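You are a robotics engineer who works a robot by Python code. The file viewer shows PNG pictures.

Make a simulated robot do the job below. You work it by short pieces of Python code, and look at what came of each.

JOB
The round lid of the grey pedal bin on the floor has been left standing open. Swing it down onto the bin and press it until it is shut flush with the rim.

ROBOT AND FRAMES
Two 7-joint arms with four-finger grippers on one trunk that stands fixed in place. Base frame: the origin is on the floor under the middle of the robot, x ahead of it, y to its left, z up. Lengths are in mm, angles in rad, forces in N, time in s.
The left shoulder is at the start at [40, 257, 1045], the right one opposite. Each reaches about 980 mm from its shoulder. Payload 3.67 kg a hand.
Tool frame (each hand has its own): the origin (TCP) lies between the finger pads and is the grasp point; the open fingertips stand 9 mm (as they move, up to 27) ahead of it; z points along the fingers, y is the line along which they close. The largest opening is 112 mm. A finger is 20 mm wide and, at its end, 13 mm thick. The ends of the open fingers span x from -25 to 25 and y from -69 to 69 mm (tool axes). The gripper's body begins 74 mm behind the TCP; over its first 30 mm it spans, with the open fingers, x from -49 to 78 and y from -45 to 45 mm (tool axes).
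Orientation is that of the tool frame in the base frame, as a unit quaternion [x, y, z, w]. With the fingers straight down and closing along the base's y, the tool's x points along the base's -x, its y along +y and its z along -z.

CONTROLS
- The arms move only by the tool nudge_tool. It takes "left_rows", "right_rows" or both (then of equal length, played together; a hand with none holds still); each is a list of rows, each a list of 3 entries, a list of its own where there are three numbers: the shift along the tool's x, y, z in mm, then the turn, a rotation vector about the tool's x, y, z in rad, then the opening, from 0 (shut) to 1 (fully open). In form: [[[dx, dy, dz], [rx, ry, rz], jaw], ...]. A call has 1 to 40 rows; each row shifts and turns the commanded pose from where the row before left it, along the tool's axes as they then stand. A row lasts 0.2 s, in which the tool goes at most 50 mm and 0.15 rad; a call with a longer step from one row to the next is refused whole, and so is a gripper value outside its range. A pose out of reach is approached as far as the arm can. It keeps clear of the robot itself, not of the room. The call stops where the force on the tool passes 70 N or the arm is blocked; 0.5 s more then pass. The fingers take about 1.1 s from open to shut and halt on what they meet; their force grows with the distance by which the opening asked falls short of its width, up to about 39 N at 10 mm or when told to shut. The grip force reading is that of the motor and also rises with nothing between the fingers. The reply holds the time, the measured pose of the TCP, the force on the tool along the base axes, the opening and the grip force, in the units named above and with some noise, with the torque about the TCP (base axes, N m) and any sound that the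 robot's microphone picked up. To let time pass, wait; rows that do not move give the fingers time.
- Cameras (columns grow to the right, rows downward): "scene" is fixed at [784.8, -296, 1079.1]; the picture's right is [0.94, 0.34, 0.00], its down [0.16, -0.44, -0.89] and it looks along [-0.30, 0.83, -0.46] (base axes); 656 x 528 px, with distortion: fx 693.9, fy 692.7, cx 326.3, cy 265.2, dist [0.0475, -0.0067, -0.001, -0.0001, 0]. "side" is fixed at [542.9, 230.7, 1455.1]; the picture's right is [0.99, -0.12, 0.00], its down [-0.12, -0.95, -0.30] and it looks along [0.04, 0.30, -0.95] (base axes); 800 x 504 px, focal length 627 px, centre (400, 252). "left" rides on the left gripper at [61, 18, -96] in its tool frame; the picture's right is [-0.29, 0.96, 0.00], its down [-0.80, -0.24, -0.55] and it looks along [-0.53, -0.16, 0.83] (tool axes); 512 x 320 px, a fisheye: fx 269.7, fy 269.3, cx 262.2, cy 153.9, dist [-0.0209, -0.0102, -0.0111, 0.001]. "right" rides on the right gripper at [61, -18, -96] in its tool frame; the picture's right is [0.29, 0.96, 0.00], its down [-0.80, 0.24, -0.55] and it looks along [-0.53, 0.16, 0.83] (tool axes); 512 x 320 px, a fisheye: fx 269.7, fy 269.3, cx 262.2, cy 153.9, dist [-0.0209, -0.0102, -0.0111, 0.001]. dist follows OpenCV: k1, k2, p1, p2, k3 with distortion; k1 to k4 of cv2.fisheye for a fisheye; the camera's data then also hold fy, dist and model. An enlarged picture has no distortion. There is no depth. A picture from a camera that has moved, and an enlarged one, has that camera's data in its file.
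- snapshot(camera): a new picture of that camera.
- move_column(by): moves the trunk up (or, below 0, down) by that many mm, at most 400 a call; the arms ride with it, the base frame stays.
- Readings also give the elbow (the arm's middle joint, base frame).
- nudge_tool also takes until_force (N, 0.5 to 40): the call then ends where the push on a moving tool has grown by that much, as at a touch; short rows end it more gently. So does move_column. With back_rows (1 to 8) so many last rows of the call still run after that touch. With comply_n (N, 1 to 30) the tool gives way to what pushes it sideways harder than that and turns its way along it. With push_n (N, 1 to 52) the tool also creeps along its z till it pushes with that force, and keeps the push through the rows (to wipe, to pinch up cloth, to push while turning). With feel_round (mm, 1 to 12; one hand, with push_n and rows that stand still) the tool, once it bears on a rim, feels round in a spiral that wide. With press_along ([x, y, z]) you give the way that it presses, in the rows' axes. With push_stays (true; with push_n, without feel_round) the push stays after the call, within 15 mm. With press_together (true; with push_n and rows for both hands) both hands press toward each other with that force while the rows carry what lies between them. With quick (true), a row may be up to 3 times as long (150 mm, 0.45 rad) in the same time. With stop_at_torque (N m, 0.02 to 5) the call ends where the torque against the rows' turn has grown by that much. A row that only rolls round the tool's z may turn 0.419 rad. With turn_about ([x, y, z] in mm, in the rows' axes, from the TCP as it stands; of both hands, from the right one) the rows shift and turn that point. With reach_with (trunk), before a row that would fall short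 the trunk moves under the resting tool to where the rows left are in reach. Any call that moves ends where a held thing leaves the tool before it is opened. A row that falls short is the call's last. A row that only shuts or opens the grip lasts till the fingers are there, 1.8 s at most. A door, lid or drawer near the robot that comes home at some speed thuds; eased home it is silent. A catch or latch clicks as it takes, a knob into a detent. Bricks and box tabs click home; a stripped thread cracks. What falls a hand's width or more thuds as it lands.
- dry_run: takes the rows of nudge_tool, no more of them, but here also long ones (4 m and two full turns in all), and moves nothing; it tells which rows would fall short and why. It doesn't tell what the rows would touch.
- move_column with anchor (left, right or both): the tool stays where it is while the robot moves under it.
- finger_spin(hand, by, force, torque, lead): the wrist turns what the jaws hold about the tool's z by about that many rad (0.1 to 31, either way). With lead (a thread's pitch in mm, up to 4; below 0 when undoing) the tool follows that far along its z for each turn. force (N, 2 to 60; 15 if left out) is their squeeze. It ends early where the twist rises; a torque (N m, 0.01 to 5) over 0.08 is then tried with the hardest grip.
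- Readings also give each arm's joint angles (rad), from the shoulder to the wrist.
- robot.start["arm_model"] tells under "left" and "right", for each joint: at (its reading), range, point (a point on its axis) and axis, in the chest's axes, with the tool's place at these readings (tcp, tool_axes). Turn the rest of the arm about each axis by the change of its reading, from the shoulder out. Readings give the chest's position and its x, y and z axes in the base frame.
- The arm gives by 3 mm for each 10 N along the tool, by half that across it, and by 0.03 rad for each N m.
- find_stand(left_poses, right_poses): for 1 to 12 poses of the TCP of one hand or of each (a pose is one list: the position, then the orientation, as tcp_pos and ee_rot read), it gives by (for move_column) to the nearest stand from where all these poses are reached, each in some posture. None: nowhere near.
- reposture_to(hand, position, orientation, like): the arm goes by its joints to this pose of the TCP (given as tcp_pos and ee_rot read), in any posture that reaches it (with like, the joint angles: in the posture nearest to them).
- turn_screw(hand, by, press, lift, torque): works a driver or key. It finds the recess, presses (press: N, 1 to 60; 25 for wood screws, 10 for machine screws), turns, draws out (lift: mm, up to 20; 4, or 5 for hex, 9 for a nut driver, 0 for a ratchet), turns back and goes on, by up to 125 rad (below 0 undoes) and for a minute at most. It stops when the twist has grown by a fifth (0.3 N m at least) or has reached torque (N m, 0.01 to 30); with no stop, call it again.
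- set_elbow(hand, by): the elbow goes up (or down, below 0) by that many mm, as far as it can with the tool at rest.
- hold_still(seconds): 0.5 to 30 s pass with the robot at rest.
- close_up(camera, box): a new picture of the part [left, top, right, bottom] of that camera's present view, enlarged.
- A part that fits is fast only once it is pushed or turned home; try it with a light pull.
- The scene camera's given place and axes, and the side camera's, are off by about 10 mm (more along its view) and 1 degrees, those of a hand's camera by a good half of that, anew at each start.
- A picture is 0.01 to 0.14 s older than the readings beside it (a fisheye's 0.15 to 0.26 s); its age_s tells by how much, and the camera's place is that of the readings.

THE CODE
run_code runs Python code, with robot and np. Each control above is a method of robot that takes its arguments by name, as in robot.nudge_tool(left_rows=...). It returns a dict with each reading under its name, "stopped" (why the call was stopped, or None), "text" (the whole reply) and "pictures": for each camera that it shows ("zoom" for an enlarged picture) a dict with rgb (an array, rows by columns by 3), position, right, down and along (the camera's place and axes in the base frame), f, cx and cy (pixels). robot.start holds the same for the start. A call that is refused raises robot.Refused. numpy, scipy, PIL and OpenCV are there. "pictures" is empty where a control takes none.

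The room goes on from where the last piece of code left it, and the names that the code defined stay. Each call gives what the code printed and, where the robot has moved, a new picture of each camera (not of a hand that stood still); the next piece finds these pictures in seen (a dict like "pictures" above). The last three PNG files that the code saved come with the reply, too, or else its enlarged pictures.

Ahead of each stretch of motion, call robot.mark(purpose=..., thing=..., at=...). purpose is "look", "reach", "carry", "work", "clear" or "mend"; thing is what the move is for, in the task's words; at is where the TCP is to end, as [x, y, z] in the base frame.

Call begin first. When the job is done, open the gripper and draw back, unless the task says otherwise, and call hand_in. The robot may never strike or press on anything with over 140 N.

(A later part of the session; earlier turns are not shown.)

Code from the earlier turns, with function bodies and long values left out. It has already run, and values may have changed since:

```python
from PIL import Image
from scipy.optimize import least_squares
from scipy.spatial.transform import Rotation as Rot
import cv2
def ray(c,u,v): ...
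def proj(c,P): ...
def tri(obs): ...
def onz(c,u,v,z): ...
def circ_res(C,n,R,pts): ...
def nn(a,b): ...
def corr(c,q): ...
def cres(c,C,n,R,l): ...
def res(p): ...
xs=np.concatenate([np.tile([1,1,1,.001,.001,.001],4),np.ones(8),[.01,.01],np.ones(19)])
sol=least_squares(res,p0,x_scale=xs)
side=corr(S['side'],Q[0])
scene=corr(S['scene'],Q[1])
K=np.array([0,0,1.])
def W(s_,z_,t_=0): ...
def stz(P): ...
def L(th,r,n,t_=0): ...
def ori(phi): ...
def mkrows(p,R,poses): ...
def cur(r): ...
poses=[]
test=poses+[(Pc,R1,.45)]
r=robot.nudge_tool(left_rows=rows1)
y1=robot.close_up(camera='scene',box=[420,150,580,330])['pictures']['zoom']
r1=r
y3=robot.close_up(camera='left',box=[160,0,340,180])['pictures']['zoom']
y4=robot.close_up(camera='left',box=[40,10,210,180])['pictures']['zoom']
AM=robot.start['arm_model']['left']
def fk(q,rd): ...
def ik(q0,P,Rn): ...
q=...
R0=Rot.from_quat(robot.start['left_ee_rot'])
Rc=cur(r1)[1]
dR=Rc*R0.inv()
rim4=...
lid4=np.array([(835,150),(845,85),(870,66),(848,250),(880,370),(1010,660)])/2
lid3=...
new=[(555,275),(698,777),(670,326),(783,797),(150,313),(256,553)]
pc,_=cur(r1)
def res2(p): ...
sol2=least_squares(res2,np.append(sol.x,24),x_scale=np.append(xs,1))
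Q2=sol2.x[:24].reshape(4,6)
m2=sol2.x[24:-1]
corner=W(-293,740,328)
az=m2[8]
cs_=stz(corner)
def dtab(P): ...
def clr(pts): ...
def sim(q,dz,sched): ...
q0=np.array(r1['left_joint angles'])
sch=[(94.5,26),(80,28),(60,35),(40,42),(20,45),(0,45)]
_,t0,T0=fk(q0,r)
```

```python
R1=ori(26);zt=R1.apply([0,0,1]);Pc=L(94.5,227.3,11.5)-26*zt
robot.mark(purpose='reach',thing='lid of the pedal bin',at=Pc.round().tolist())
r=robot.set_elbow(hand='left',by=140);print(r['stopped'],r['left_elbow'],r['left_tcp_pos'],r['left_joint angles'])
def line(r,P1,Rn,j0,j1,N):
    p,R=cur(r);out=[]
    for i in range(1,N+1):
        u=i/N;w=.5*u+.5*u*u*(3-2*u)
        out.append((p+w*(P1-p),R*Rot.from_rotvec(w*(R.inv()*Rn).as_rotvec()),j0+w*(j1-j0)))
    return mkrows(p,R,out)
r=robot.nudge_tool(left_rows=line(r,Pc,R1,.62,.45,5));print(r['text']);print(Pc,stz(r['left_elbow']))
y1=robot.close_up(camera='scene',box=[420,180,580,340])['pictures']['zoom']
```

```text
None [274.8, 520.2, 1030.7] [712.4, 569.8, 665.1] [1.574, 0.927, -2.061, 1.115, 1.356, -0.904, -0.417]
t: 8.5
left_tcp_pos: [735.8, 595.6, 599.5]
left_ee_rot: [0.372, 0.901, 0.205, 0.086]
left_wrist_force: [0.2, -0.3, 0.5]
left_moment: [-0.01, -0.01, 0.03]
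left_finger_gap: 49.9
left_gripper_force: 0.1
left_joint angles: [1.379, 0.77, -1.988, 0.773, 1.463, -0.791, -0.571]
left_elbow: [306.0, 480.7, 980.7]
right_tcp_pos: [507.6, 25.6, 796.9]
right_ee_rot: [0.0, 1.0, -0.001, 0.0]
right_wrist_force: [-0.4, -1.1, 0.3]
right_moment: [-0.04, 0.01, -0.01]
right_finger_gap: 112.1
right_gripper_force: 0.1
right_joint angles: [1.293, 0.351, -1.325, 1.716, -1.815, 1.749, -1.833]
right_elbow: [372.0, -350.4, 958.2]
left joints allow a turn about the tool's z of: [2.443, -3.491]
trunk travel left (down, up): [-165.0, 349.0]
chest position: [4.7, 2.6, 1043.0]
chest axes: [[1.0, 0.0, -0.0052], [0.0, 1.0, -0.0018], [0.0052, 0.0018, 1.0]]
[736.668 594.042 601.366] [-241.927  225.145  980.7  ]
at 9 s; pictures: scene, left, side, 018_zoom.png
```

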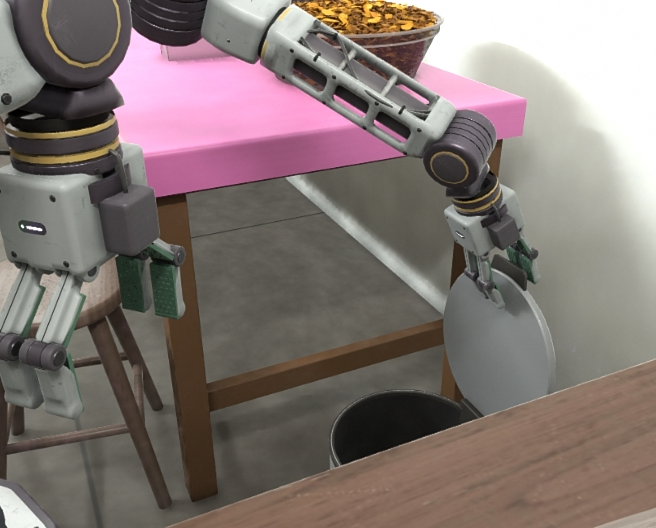

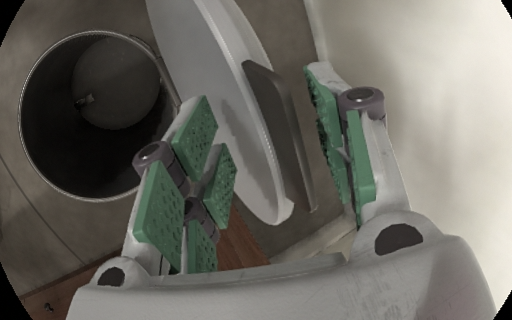

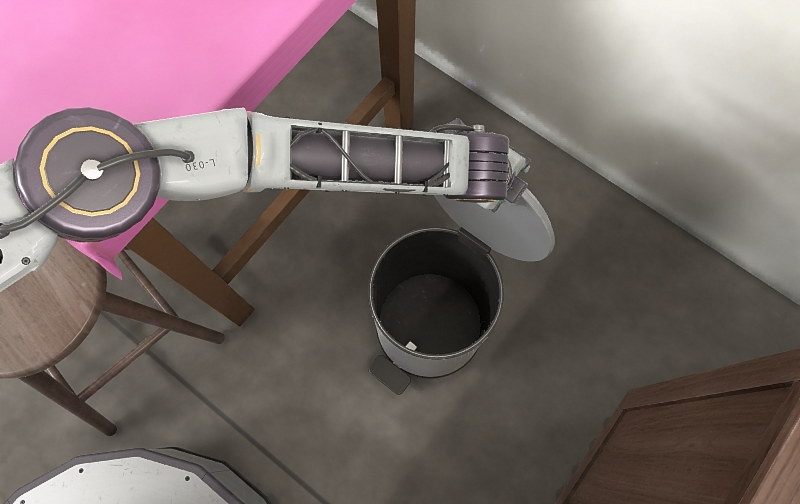

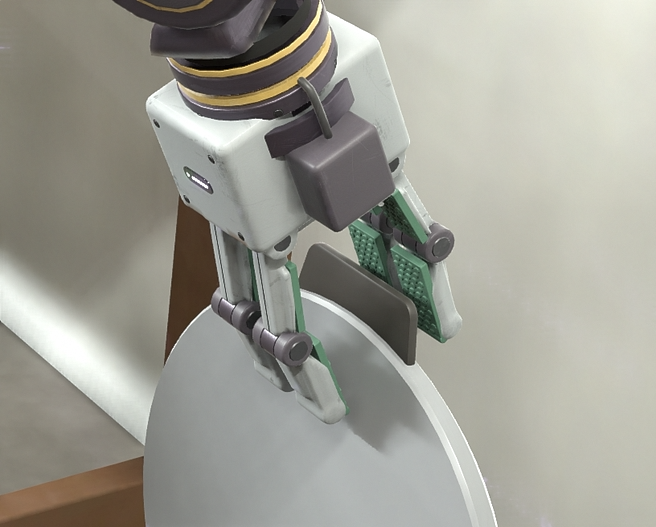

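```python
def cage(th,phi,rr,n,g):
    Rn=ori(phi);return (L(th,rr,n)-26*Rn.apply([0,0,1]),Rn,g/112)
def arc(keys,N):
    keys=np.array(keys,float);out=[]
    for i in range(1,N+1):
        u=i/N;w=.5*u+.5*u*u*(3-2*u);th=keys[0,0]+w*(keys[-1,0]-keys[0,0])
        out.append(cage(th,*[np.interp(-th,-keys[:,0],keys[:,k]) for k in range(1,5)]))
    return out
ps=arc([(94.5,26,227.3,11.5,50),(75,28,231,8,40),(55,33,235,5,32)],12)
robot.mark(purpose='work',thing='lid of the pedal bin',at=ps[-1][0].round().tolist())
r=robot.nudge_tool(left_rows=mkrows(*cur(r),ps));print(r['text']);print(ps[-1][0],stz(r['left_elbow']))
y1=robot.close_up(camera='scene',box=[320,230,540,440])['pictures']['zoom']
print(sim(np.array(r['left_joint angles']),0,[(40,40),(20,48),(0,55)]))
```

```text
t: 11.4
left_tcp_pos: [623.3, 476.5, 569.7]
left_ee_rot: [0.366, 0.885, 0.265, 0.109]
left_wrist_force: [-0.5, -1.6, -0.8]
left_moment: [0.01, 0.0, 0.0]
left_finger_gap: 31.6
left_gripper_force: 0.4
left_joint angles: [1.482, 0.988, -2.162, 1.541, 0.787, -0.922, 0.267]
left_elbow: [255.4, 534.3, 1008.1]
right_tcp_pos: [507.7, 25.6, 796.8]
right_ee_rot: [0.0, 1.0, -0.001, 0.0]
right_wrist_force: [0.8, -0.3, -0.3]
right_moment: [0.02, 0.01, 0.02]
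right_finger_gap: 112.1
right_gripper_force: 0.0
right_joint angles: [1.293, 0.351, -1.325, 1.714, -1.813, 1.749, -1.834]
right_elbow: [372.0, -350.4, 958.2]
left joints allow a turn about the tool's z of: [3.316, -2.967]
trunk travel left (down, up): [-165.0, 349.0]
chest position: [4.4, 2.4, 1042.3]
chest axes: [[1.0, 0.0, -0.0049], [0.0, 1.0, -0.0016], [0.0049, 0.0016, 1.0]]
[621.81  478.728 569.474] [-239.66   298.821 1008.1  ]
([(40, 1.59, 195), (20, 1.47, 176), (0, 1.13, 171)], array([-306.,  191.,  842.]), array([ 0.95,  0.53, -2.22,  1.13,  0.18, -1.14,  1.01]))
at 11 s; pictures: scene, left, side, 021_zoom.png
```

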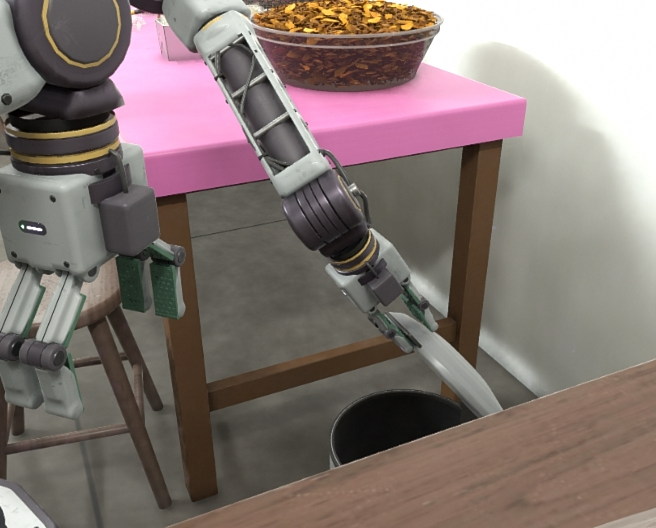

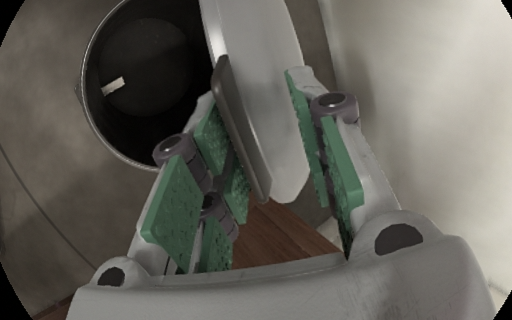

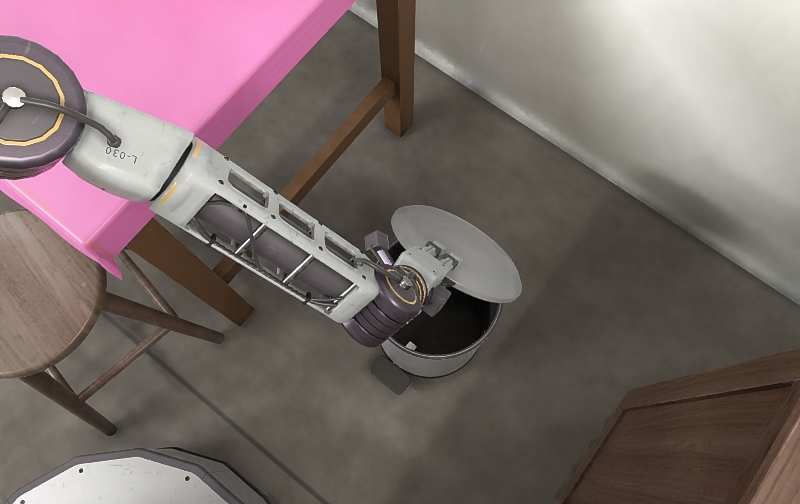

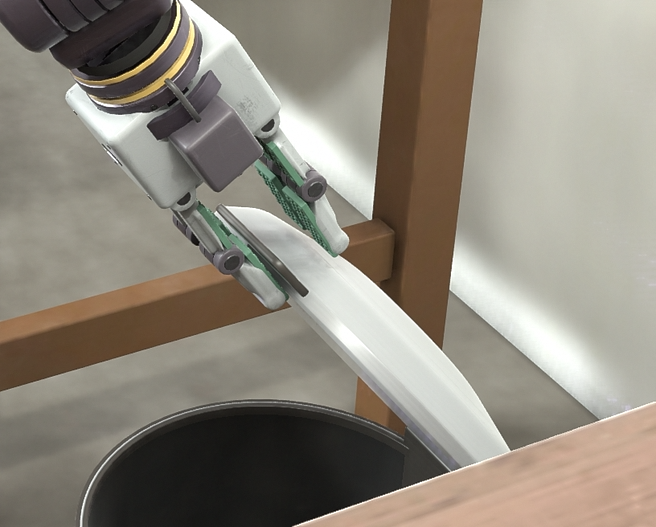

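```python
def lcam(c,r):
    dR=cur(r)[1]*R0.inv();return corr(c,np.concatenate([dR.apply(Q2[2,:3]),dR.apply(Q2[2,3:])]))
def overlay(c,th,name,r=None,sc=2):
    im=np.array(Image.fromarray(c['rgb']).resize((c['rgb'].shape[1]*sc,c['rgb'].shape[0]*sc),Image.LANCZOS))
    def pl(P,col):
        P=np.array(P);P=P[(P-c['position'])@c['along']>20]
        for u in proj(c,P):cv2.circle(im,tuple(int(x) for x in u*sc),2,col,-1)
    t=np.linspace(0,2*np.pi,120)
    pl([L(th,124.4+122.2*np.cos(a),-1.9,122.2*np.sin(a)) for a in t],(255,0,0))
    pl([W(122.2*np.cos(a),350,122.2*np.sin(a)) for a in t],(255,255,0))
    pl([L(th,266,3.7,x) for x in np.linspace(-34,34,12)],(0,255,255))
    if r is not None:
        p,R=cur(r);g=r['left_finger_gap']/2
        pl([p+R.apply([x,y,26]) for x in(-25,-5,5,25) for y in(-g,g)],(255,0,255))
    Image.fromarray(im).save(name)
ya=robot.close_up(camera='scene',box=[370,290,480,380])['pictures']['zoom']
yb=robot.close_up(camera='left',box=[130,10,360,240])['pictures']['zoom']
overlay(corr(ya,Q2[1]),53.2,'ya.png',r);overlay(lcam(yb,r),53.2,'yb.png',r)
```

```text
at 11 s; pictures: ya.png, yb.png
```

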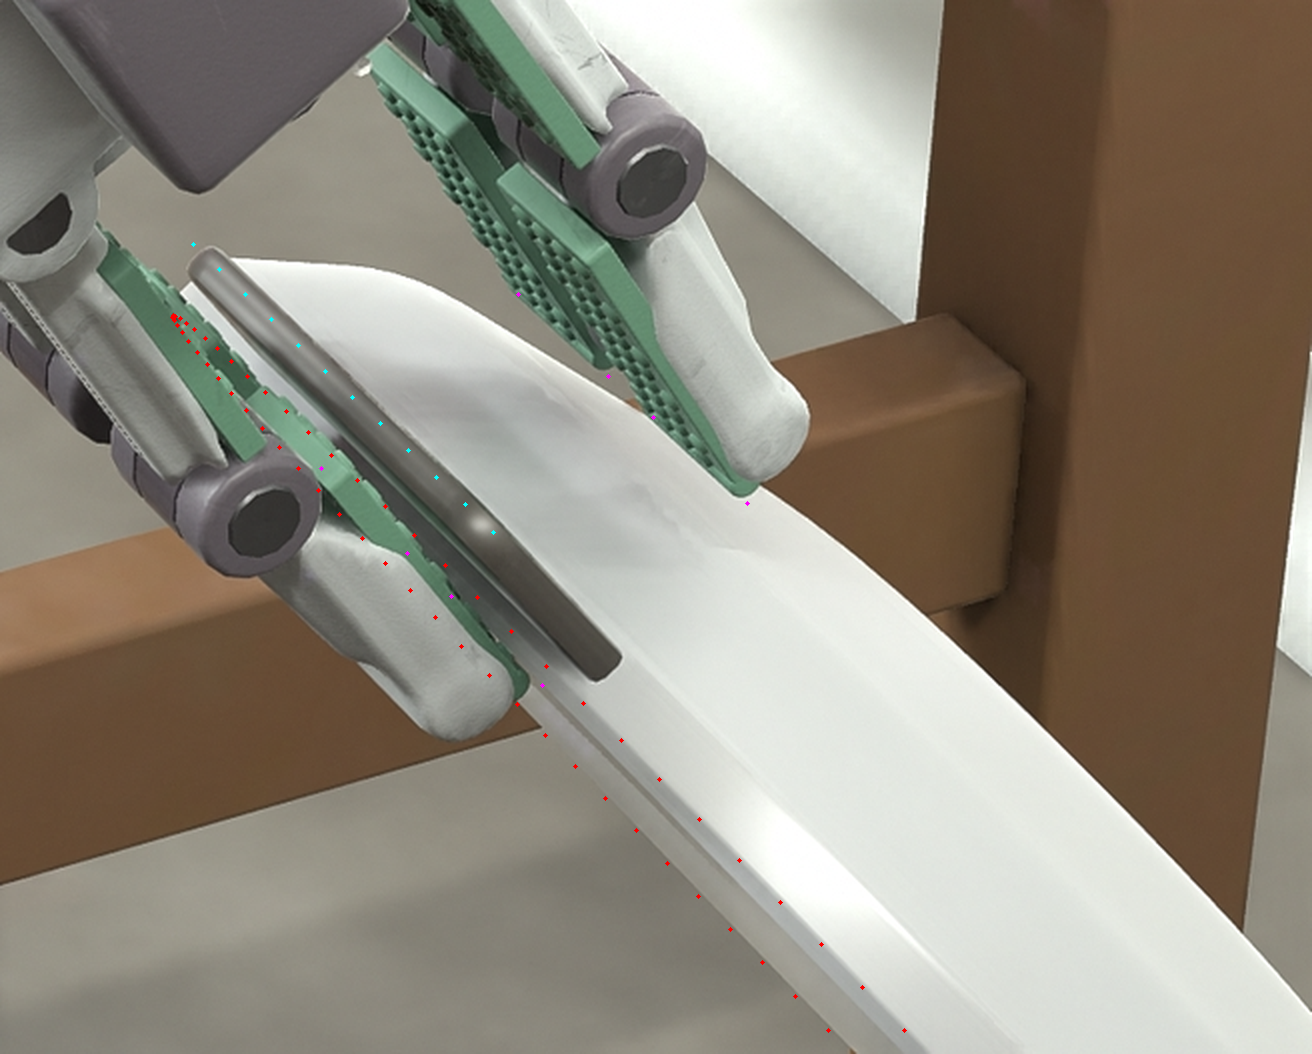

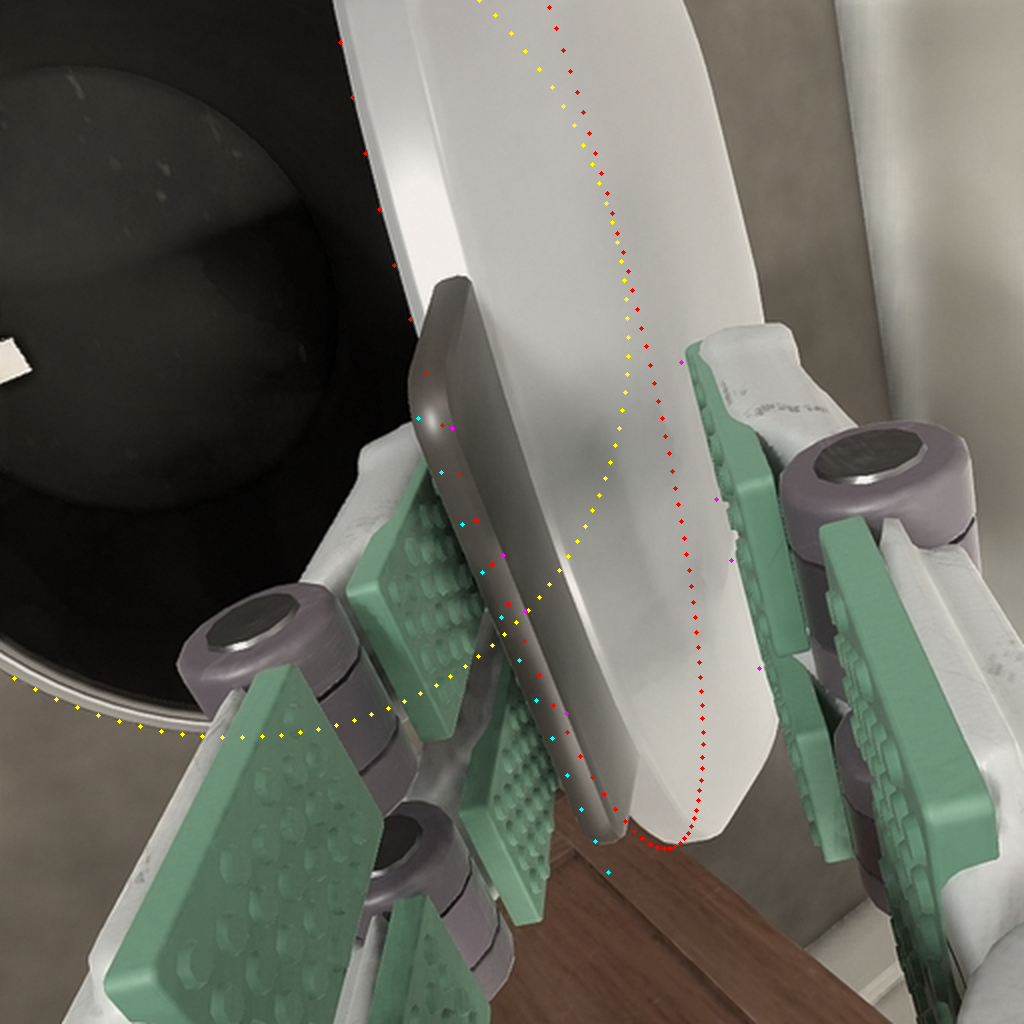

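```python
def key(th,phi,rl,g):
    mu=np.radians(th+phi-90);tn=np.tan(-mu)
    nl=3.7-(265.5-rl)*tn
    if rl<246.5:nl=min(nl,-1.9-(246.5-rl)*tn)
    return (th,phi,rl+g/2*np.sin(mu),nl+g/2*np.cos(mu),g)
ks=[key(53.2,33,236,32),key(30,48,240,32),key(6.5,60,247,32)];print(np.array(ks))
ps=arc(ks,14)
robot.mark(purpose='work',thing='lid of the pedal bin',at=ps[-1][0].round().tolist())
r=robot.nudge_tool(left_rows=mkrows(*cur(r),ps));print(r['text']);print(ps[-1][0],stz(r['left_elbow']))
print(clr(fk(np.array(r['left_joint angles']),r)[0]))
ya=robot.close_up(camera='scene',box=[280,380,400,480])['pictures']['zoom']
yb=robot.close_up(camera='left',box=[130,10,360,240])['pictures']['zoom']
overlay(corr(ya,Q2[1]),6.5,'ya.png',r);overlay(lcam(yb,r),6.5,'yb.png',r)
```

```text
[[ 53.2    33.    234.94   13.367  32.   ]
 [ 30.     48.    236.673  12.369  32.   ]
 [  6.5    60.    240.62   10.329  32.   ]]
t: 15.1
left_tcp_pos: [539.1, 397.4, 402.5]
left_ee_rot: [0.33, 0.802, 0.461, 0.188]
left_wrist_force: [-0.6, -1.2, -0.4]
left_moment: [0.02, 0.03, 0.01]
left_finger_gap: 31.7
left_gripper_force: 0.6
left_joint angles: [0.939, 0.62, -2.117, 1.288, 0.065, -1.304, 0.965]
left_elbow: [275.1, 438.2, 853.2]
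right_tcp_pos: [507.8, 25.6, 796.8]
right_ee_rot: [0.001, 1.0, -0.001, 0.0]
right_wrist_force: [0.3, -0.9, 0.8]
right_moment: [-0.01, 0.0, 0.02]
right_finger_gap: 112.1
right_gripper_force: 0.0
right_joint angles: [1.293, 0.349, -1.326, 1.712, -1.815, 1.749, -1.834]
right_elbow: [367.5, -348.1, 957.1]
left joints allow a turn about the tool's z of: [4.189, -2.967]
trunk travel left (down, up): [-165.0, 349.0]
chest position: [5.6, 2.0, 1044.0]
chest axes: [[1.0, -0.0001, -0.0047], [0.0001, 1.0, -0.0011], [0.0047, 0.0011, 1.0]]
[540.255 396.849 402.801] [-293.845  217.045  853.2  ]
155.35337781398016
at 15 s; pictures: scene, left, side, ya.png, yb.png
```

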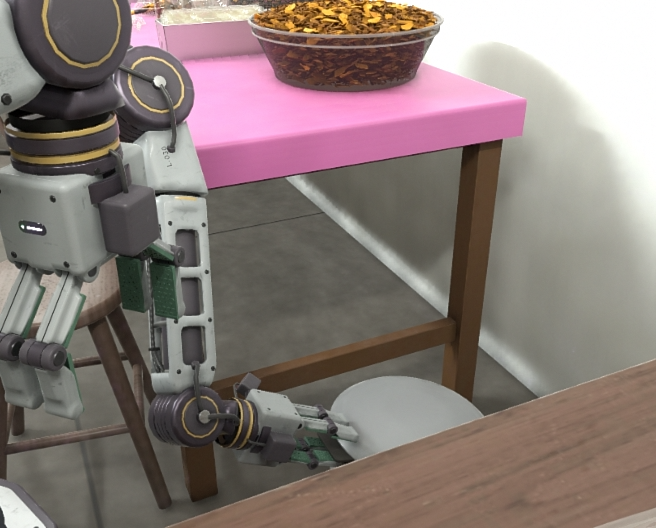

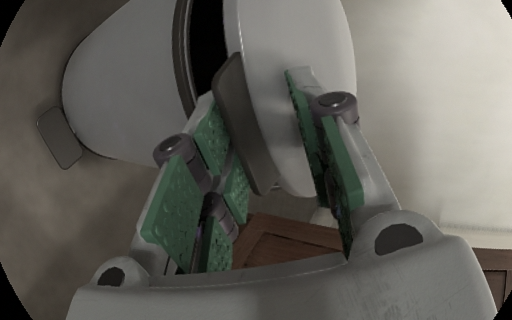

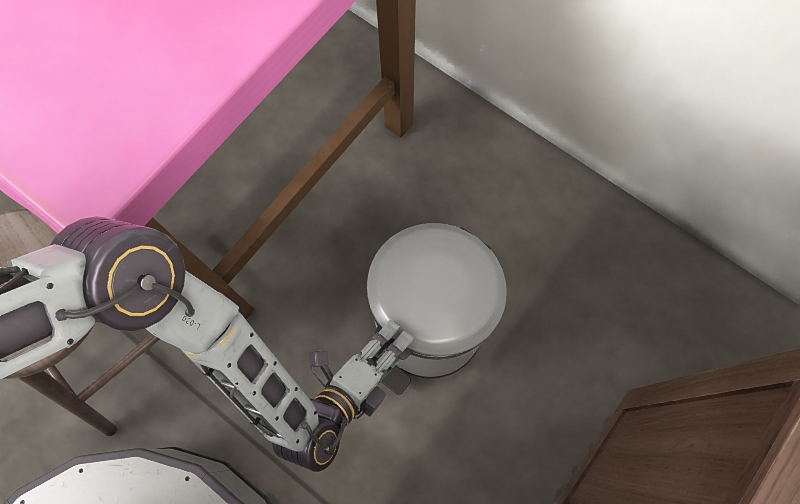

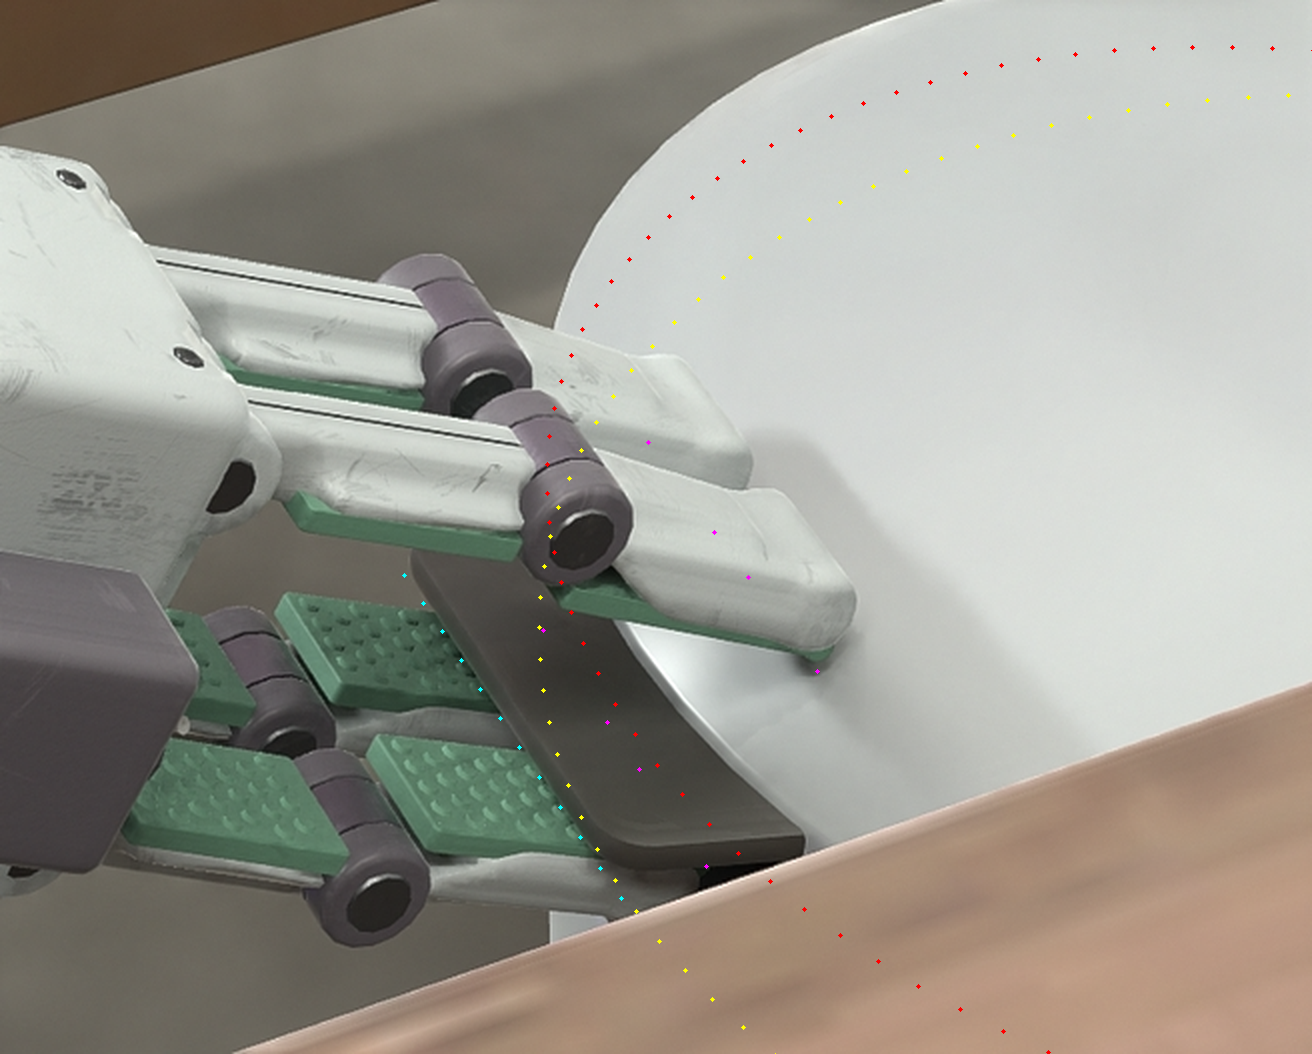

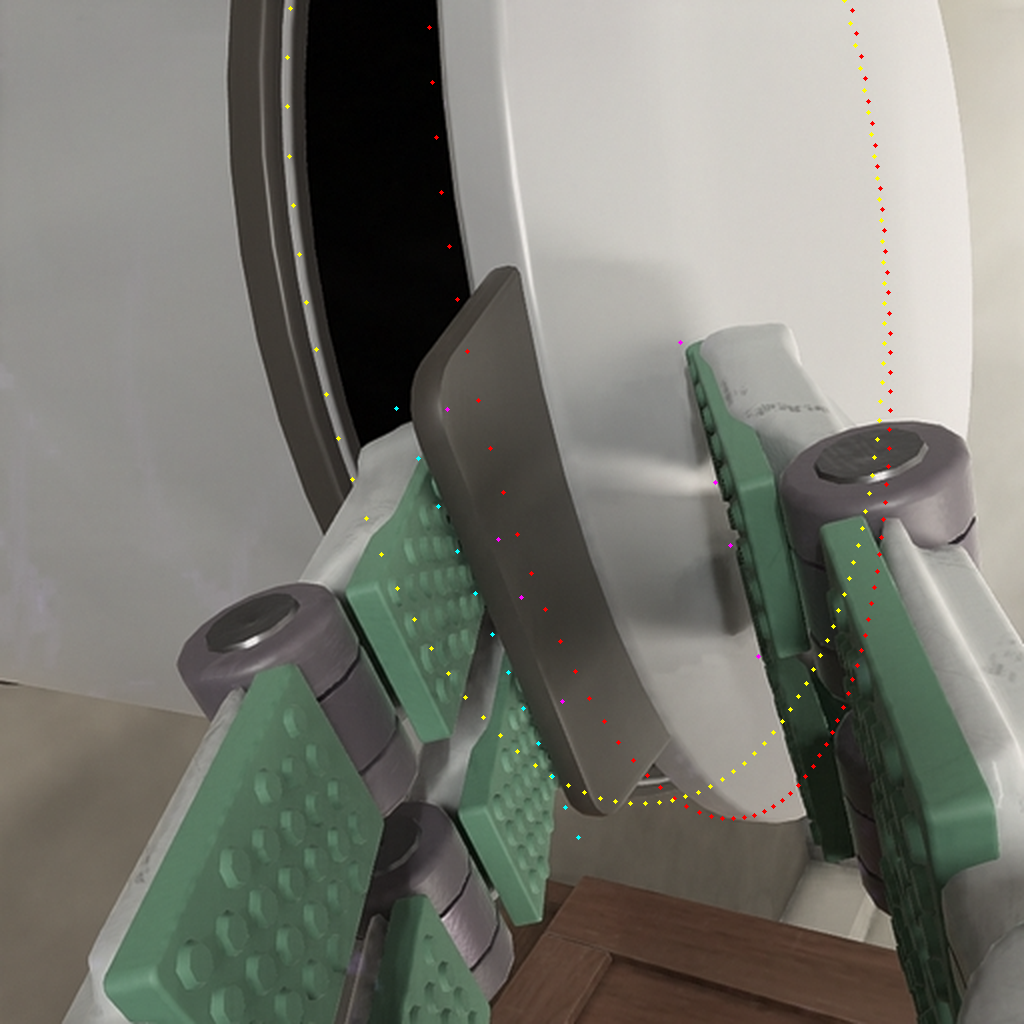

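```python
ks=[key(5.8,60,250,32),key(4.8,60,253,32),key(3.8,60,253.5,36),key(2.8,60,253.5,40),key(1.8,60,253.5,44),key(0.8,60,253.5,48),key(0,60,253.5,48)]
ps=[cage(*k) for k in ks]
P=ps[-1][0].copy()
for d in [4.5,4.5,4,3,2,2,2,2,2,2]:
    P=P-d*K;ps.append((P,ps[-1][1],48/112))
robot.mark(purpose='work',thing='lid of the pedal bin',at=(ps[-1][0]+5*K).round().tolist())
r=robot.nudge_tool(left_rows=mkrows(*cur(r),ps),until_force=14);print(r['text']);print(stz(ps[-1][0]),stz(r['left_tcp_pos']),stz(r['left_elbow']))
p,R=cur(r);print('upper tip',stz(p+R.apply([0,r['left_finger_gap']/2,26])),'lower tip',stz(p+R.apply([0,-r['left_finger_gap']/2,26])))
yb=robot.close_up(camera='left',box=[130,10,360,240])['pictures']['zoom']
overlay(lcam(yb,r),0,'yb.png',r)
```

```text
t: 19.1
left_tcp_pos: [538.4, 392.6, 361.5]
left_ee_rot: [0.329, 0.797, 0.469, 0.192]
left_wrist_force: [-1.6, -1.9, 2.4]
left_moment: [0.07, -0.05, -0.01]
left_finger_gap: 48.2
left_gripper_force: 0.6
left_joint angles: [0.84, 0.515, -2.096, 1.087, 0.035, -1.25, 1.002]
left_elbow: [267.4, 401.2, 819.7]
right_tcp_pos: [507.7, 25.5, 796.8]
right_ee_rot: [0.0, 1.0, -0.001, 0.0]
right_wrist_force: [0.0, -0.2, -1.1]
right_moment: [0.01, -0.02, 0.0]
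right_finger_gap: 112.1
right_gripper_force: 0.1
right_joint angles: [1.293, 0.349, -1.326, 1.71, -1.815, 1.749, -1.834]
right_elbow: [367.5, -348.1, 957.1]
left joints allow a turn about the tool's z of: [4.189, -2.269]
trunk travel left (down, up): [-165.0, 348.0]
chest position: [5.1, 1.6, 1044.0]
chest axes: [[1.0, 0.0, -0.0042], [0.0, 1.0, -0.0007], [0.0042, 0.0007, 1.0]]
stopped in row 17 (left hand): the force on the tool changed by as much as was asked; the commanded pose now lies on the row's line, as far along as the tool got
[-139.617   -0.     354.856] [-140.341   -1.685  361.5  ] [-325.494  196.389  819.7  ]
upper tip [-105.9     -1.639  369.907] lower tip [-129.349   -1.577  327.795]
at 19 s; pictures: scene, left, side, yb.png
```

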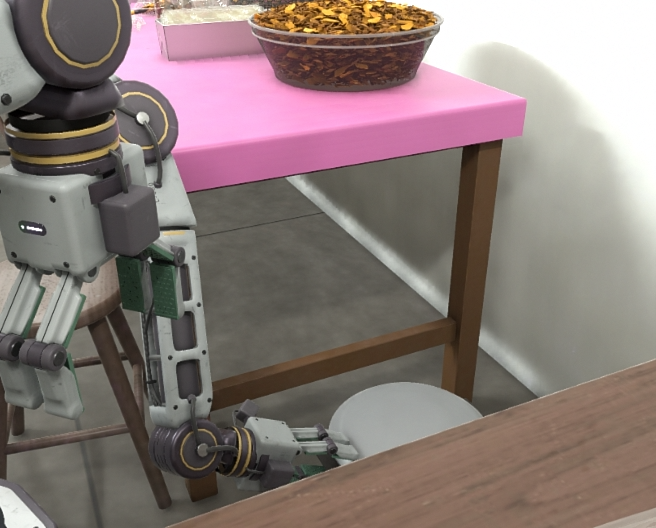

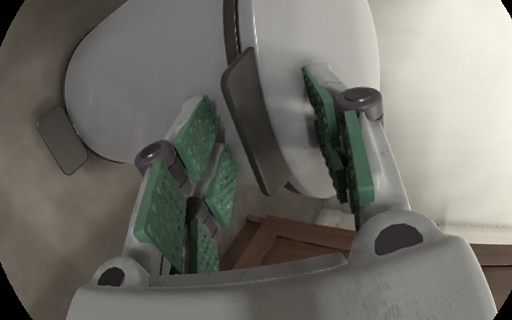

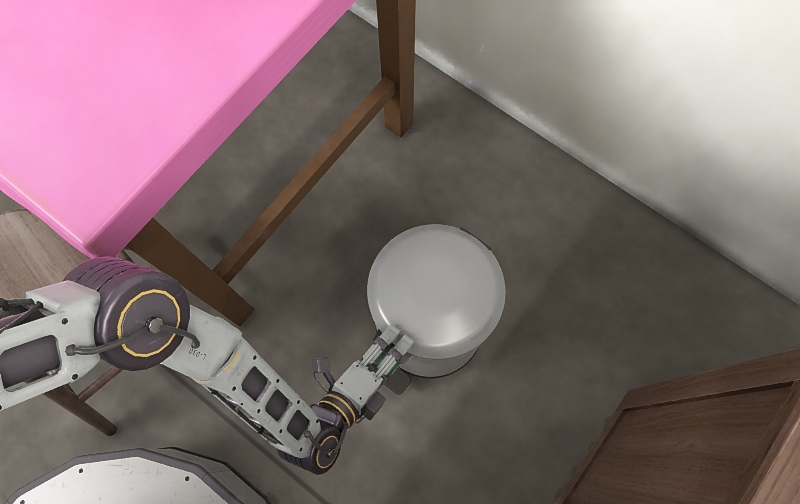

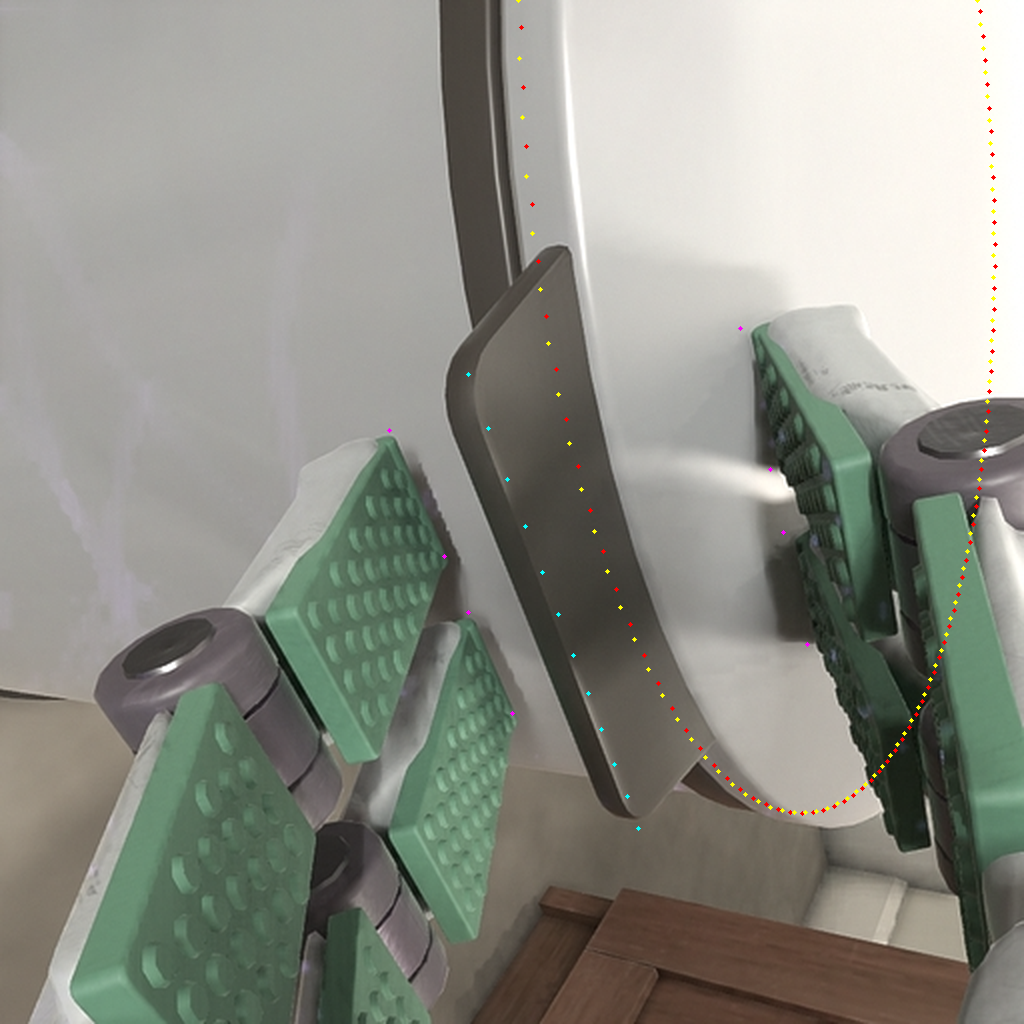

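```python
a=robot.close_up(camera='left',box=[200,0,290,80])['pictures']['zoom']
b=robot.close_up(camera='left',box=[260,150,340,220])['pictures']['zoom']
c=robot.close_up(camera='side',box=[330,210,550,400])['pictures']['zoom']
```

```text
at 19 s; pictures: 032_zoom.png, 033_zoom.png, 034_zoom.png
```

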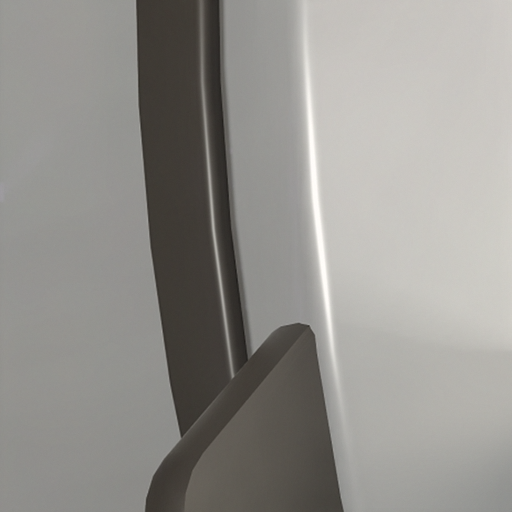

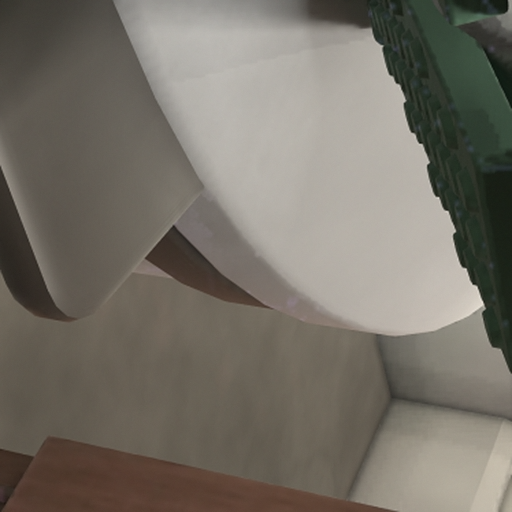

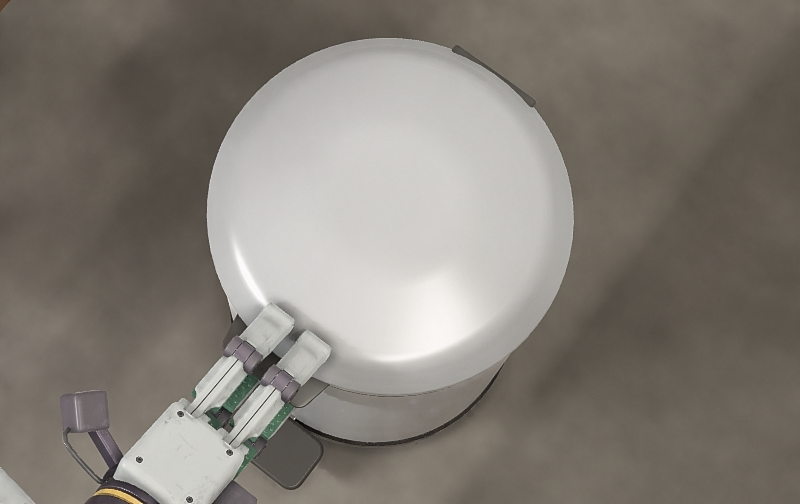

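```python
p,R=cur(r);zt=R.apply([0,0,1]);Pe=W(-220,490);Re=ori(45);c1=p-85*zt
ps=[];N=8
for i in range(1,N+1):
    u=i/N;w=.5*u+.5*u*u*(3-2*u)
    ps.append(((1-w)**2*p+2*w*(1-w)*c1+w*w*Pe,R*Rot.from_rotvec(w*w*(R.inv()*Re).as_rotvec()),min(1,.43+.12*i)))
q=np.array(r['left_joint angles']);cl=[]
for P,Rn,j in ps:q=ik(q,P,Rn);cl.append(round(clr(fk(q,r)[0])))
print(cl);assert min(cl)>135
robot.mark(purpose='clear',thing='lid of the pedal bin',at=Pe.round().tolist())
r=robot.nudge_tool(left_rows=mkrows(p,R,ps));print(r['text'])
a=robot.close_up(camera='left',box=[150,0,350,160])['pictures']['zoom']
c=robot.close_up(camera='side',box=[330,130,600,410])['pictures']['zoom']
```

```text
[155, 153, 151, 150, 150, 152, 155, 158]
t: 21.3
left_tcp_pos: [483.1, 340.7, 490.4]
left_ee_rot: [0.355, 0.855, 0.349, 0.147]
left_wrist_force: [-0.1, -0.2, 0.1]
left_moment: [-0.03, 0.03, 0.02]
left_finger_gap: 111.6
left_gripper_force: 0.2
left_joint angles: [1.082, 0.878, -2.037, 1.82, 0.229, -1.37, 0.78]
left_elbow: [252.0, 509.6, 915.7]
right_tcp_pos: [507.9, 25.6, 796.7]
right_ee_rot: [0.001, 1.0, -0.001, 0.0]
right_wrist_force: [0.5, -0.2, -0.2]
right_moment: [0.02, -0.02, 0.05]
right_finger_gap: 112.1
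right_gripper_force: 0.1
right_joint angles: [1.293, 0.349, -1.325, 1.71, -1.813, 1.749, -1.834]
right_elbow: [367.5, -348.1, 957.1]
left joints allow a turn about the tool's z of: [4.014, -3.491]
trunk travel left (down, up): [-165.0, 348.0]
chest position: [5.3, 1.7, 1044.1]
chest axes: [[1.0, 0.0, -0.0045], [0.0, 1.0, -0.0012], [0.0045, 0.0012, 1.0]]
at 21 s; pictures: scene, left, side, 036_zoom.png, 037_zoom.png
```

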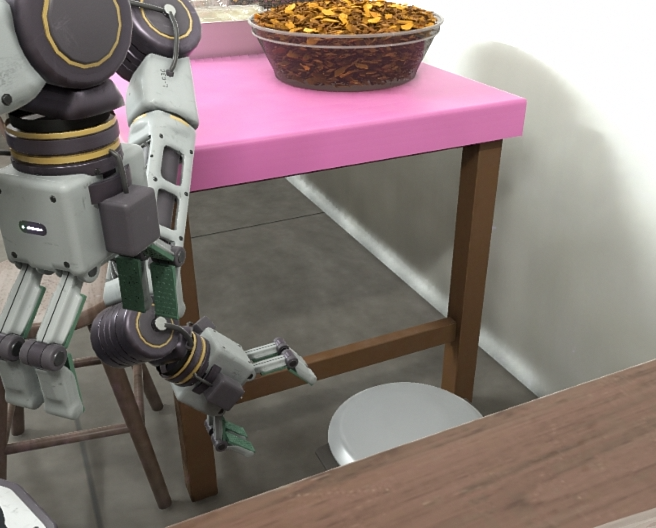

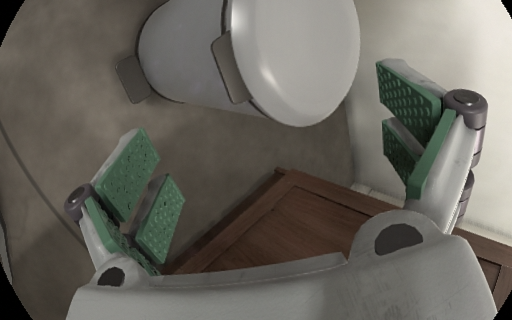

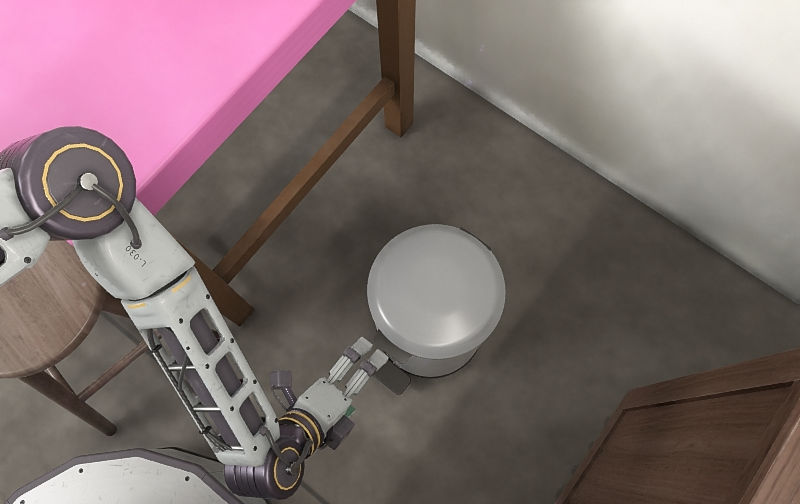

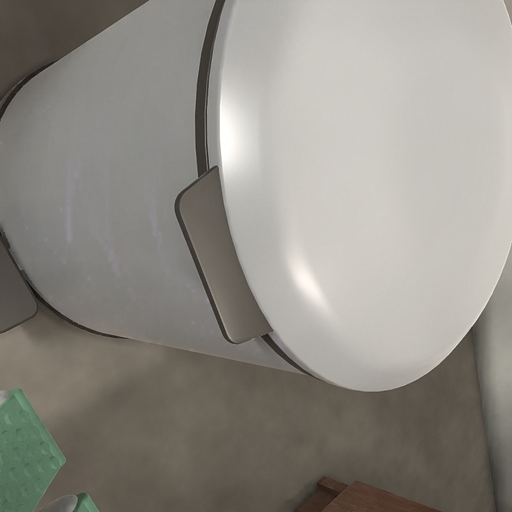

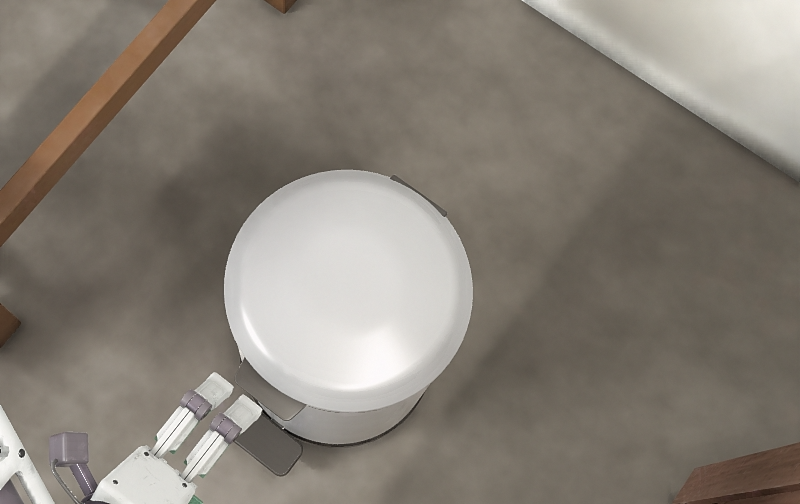

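Request:
hand_in()

```text
Handed in.
```

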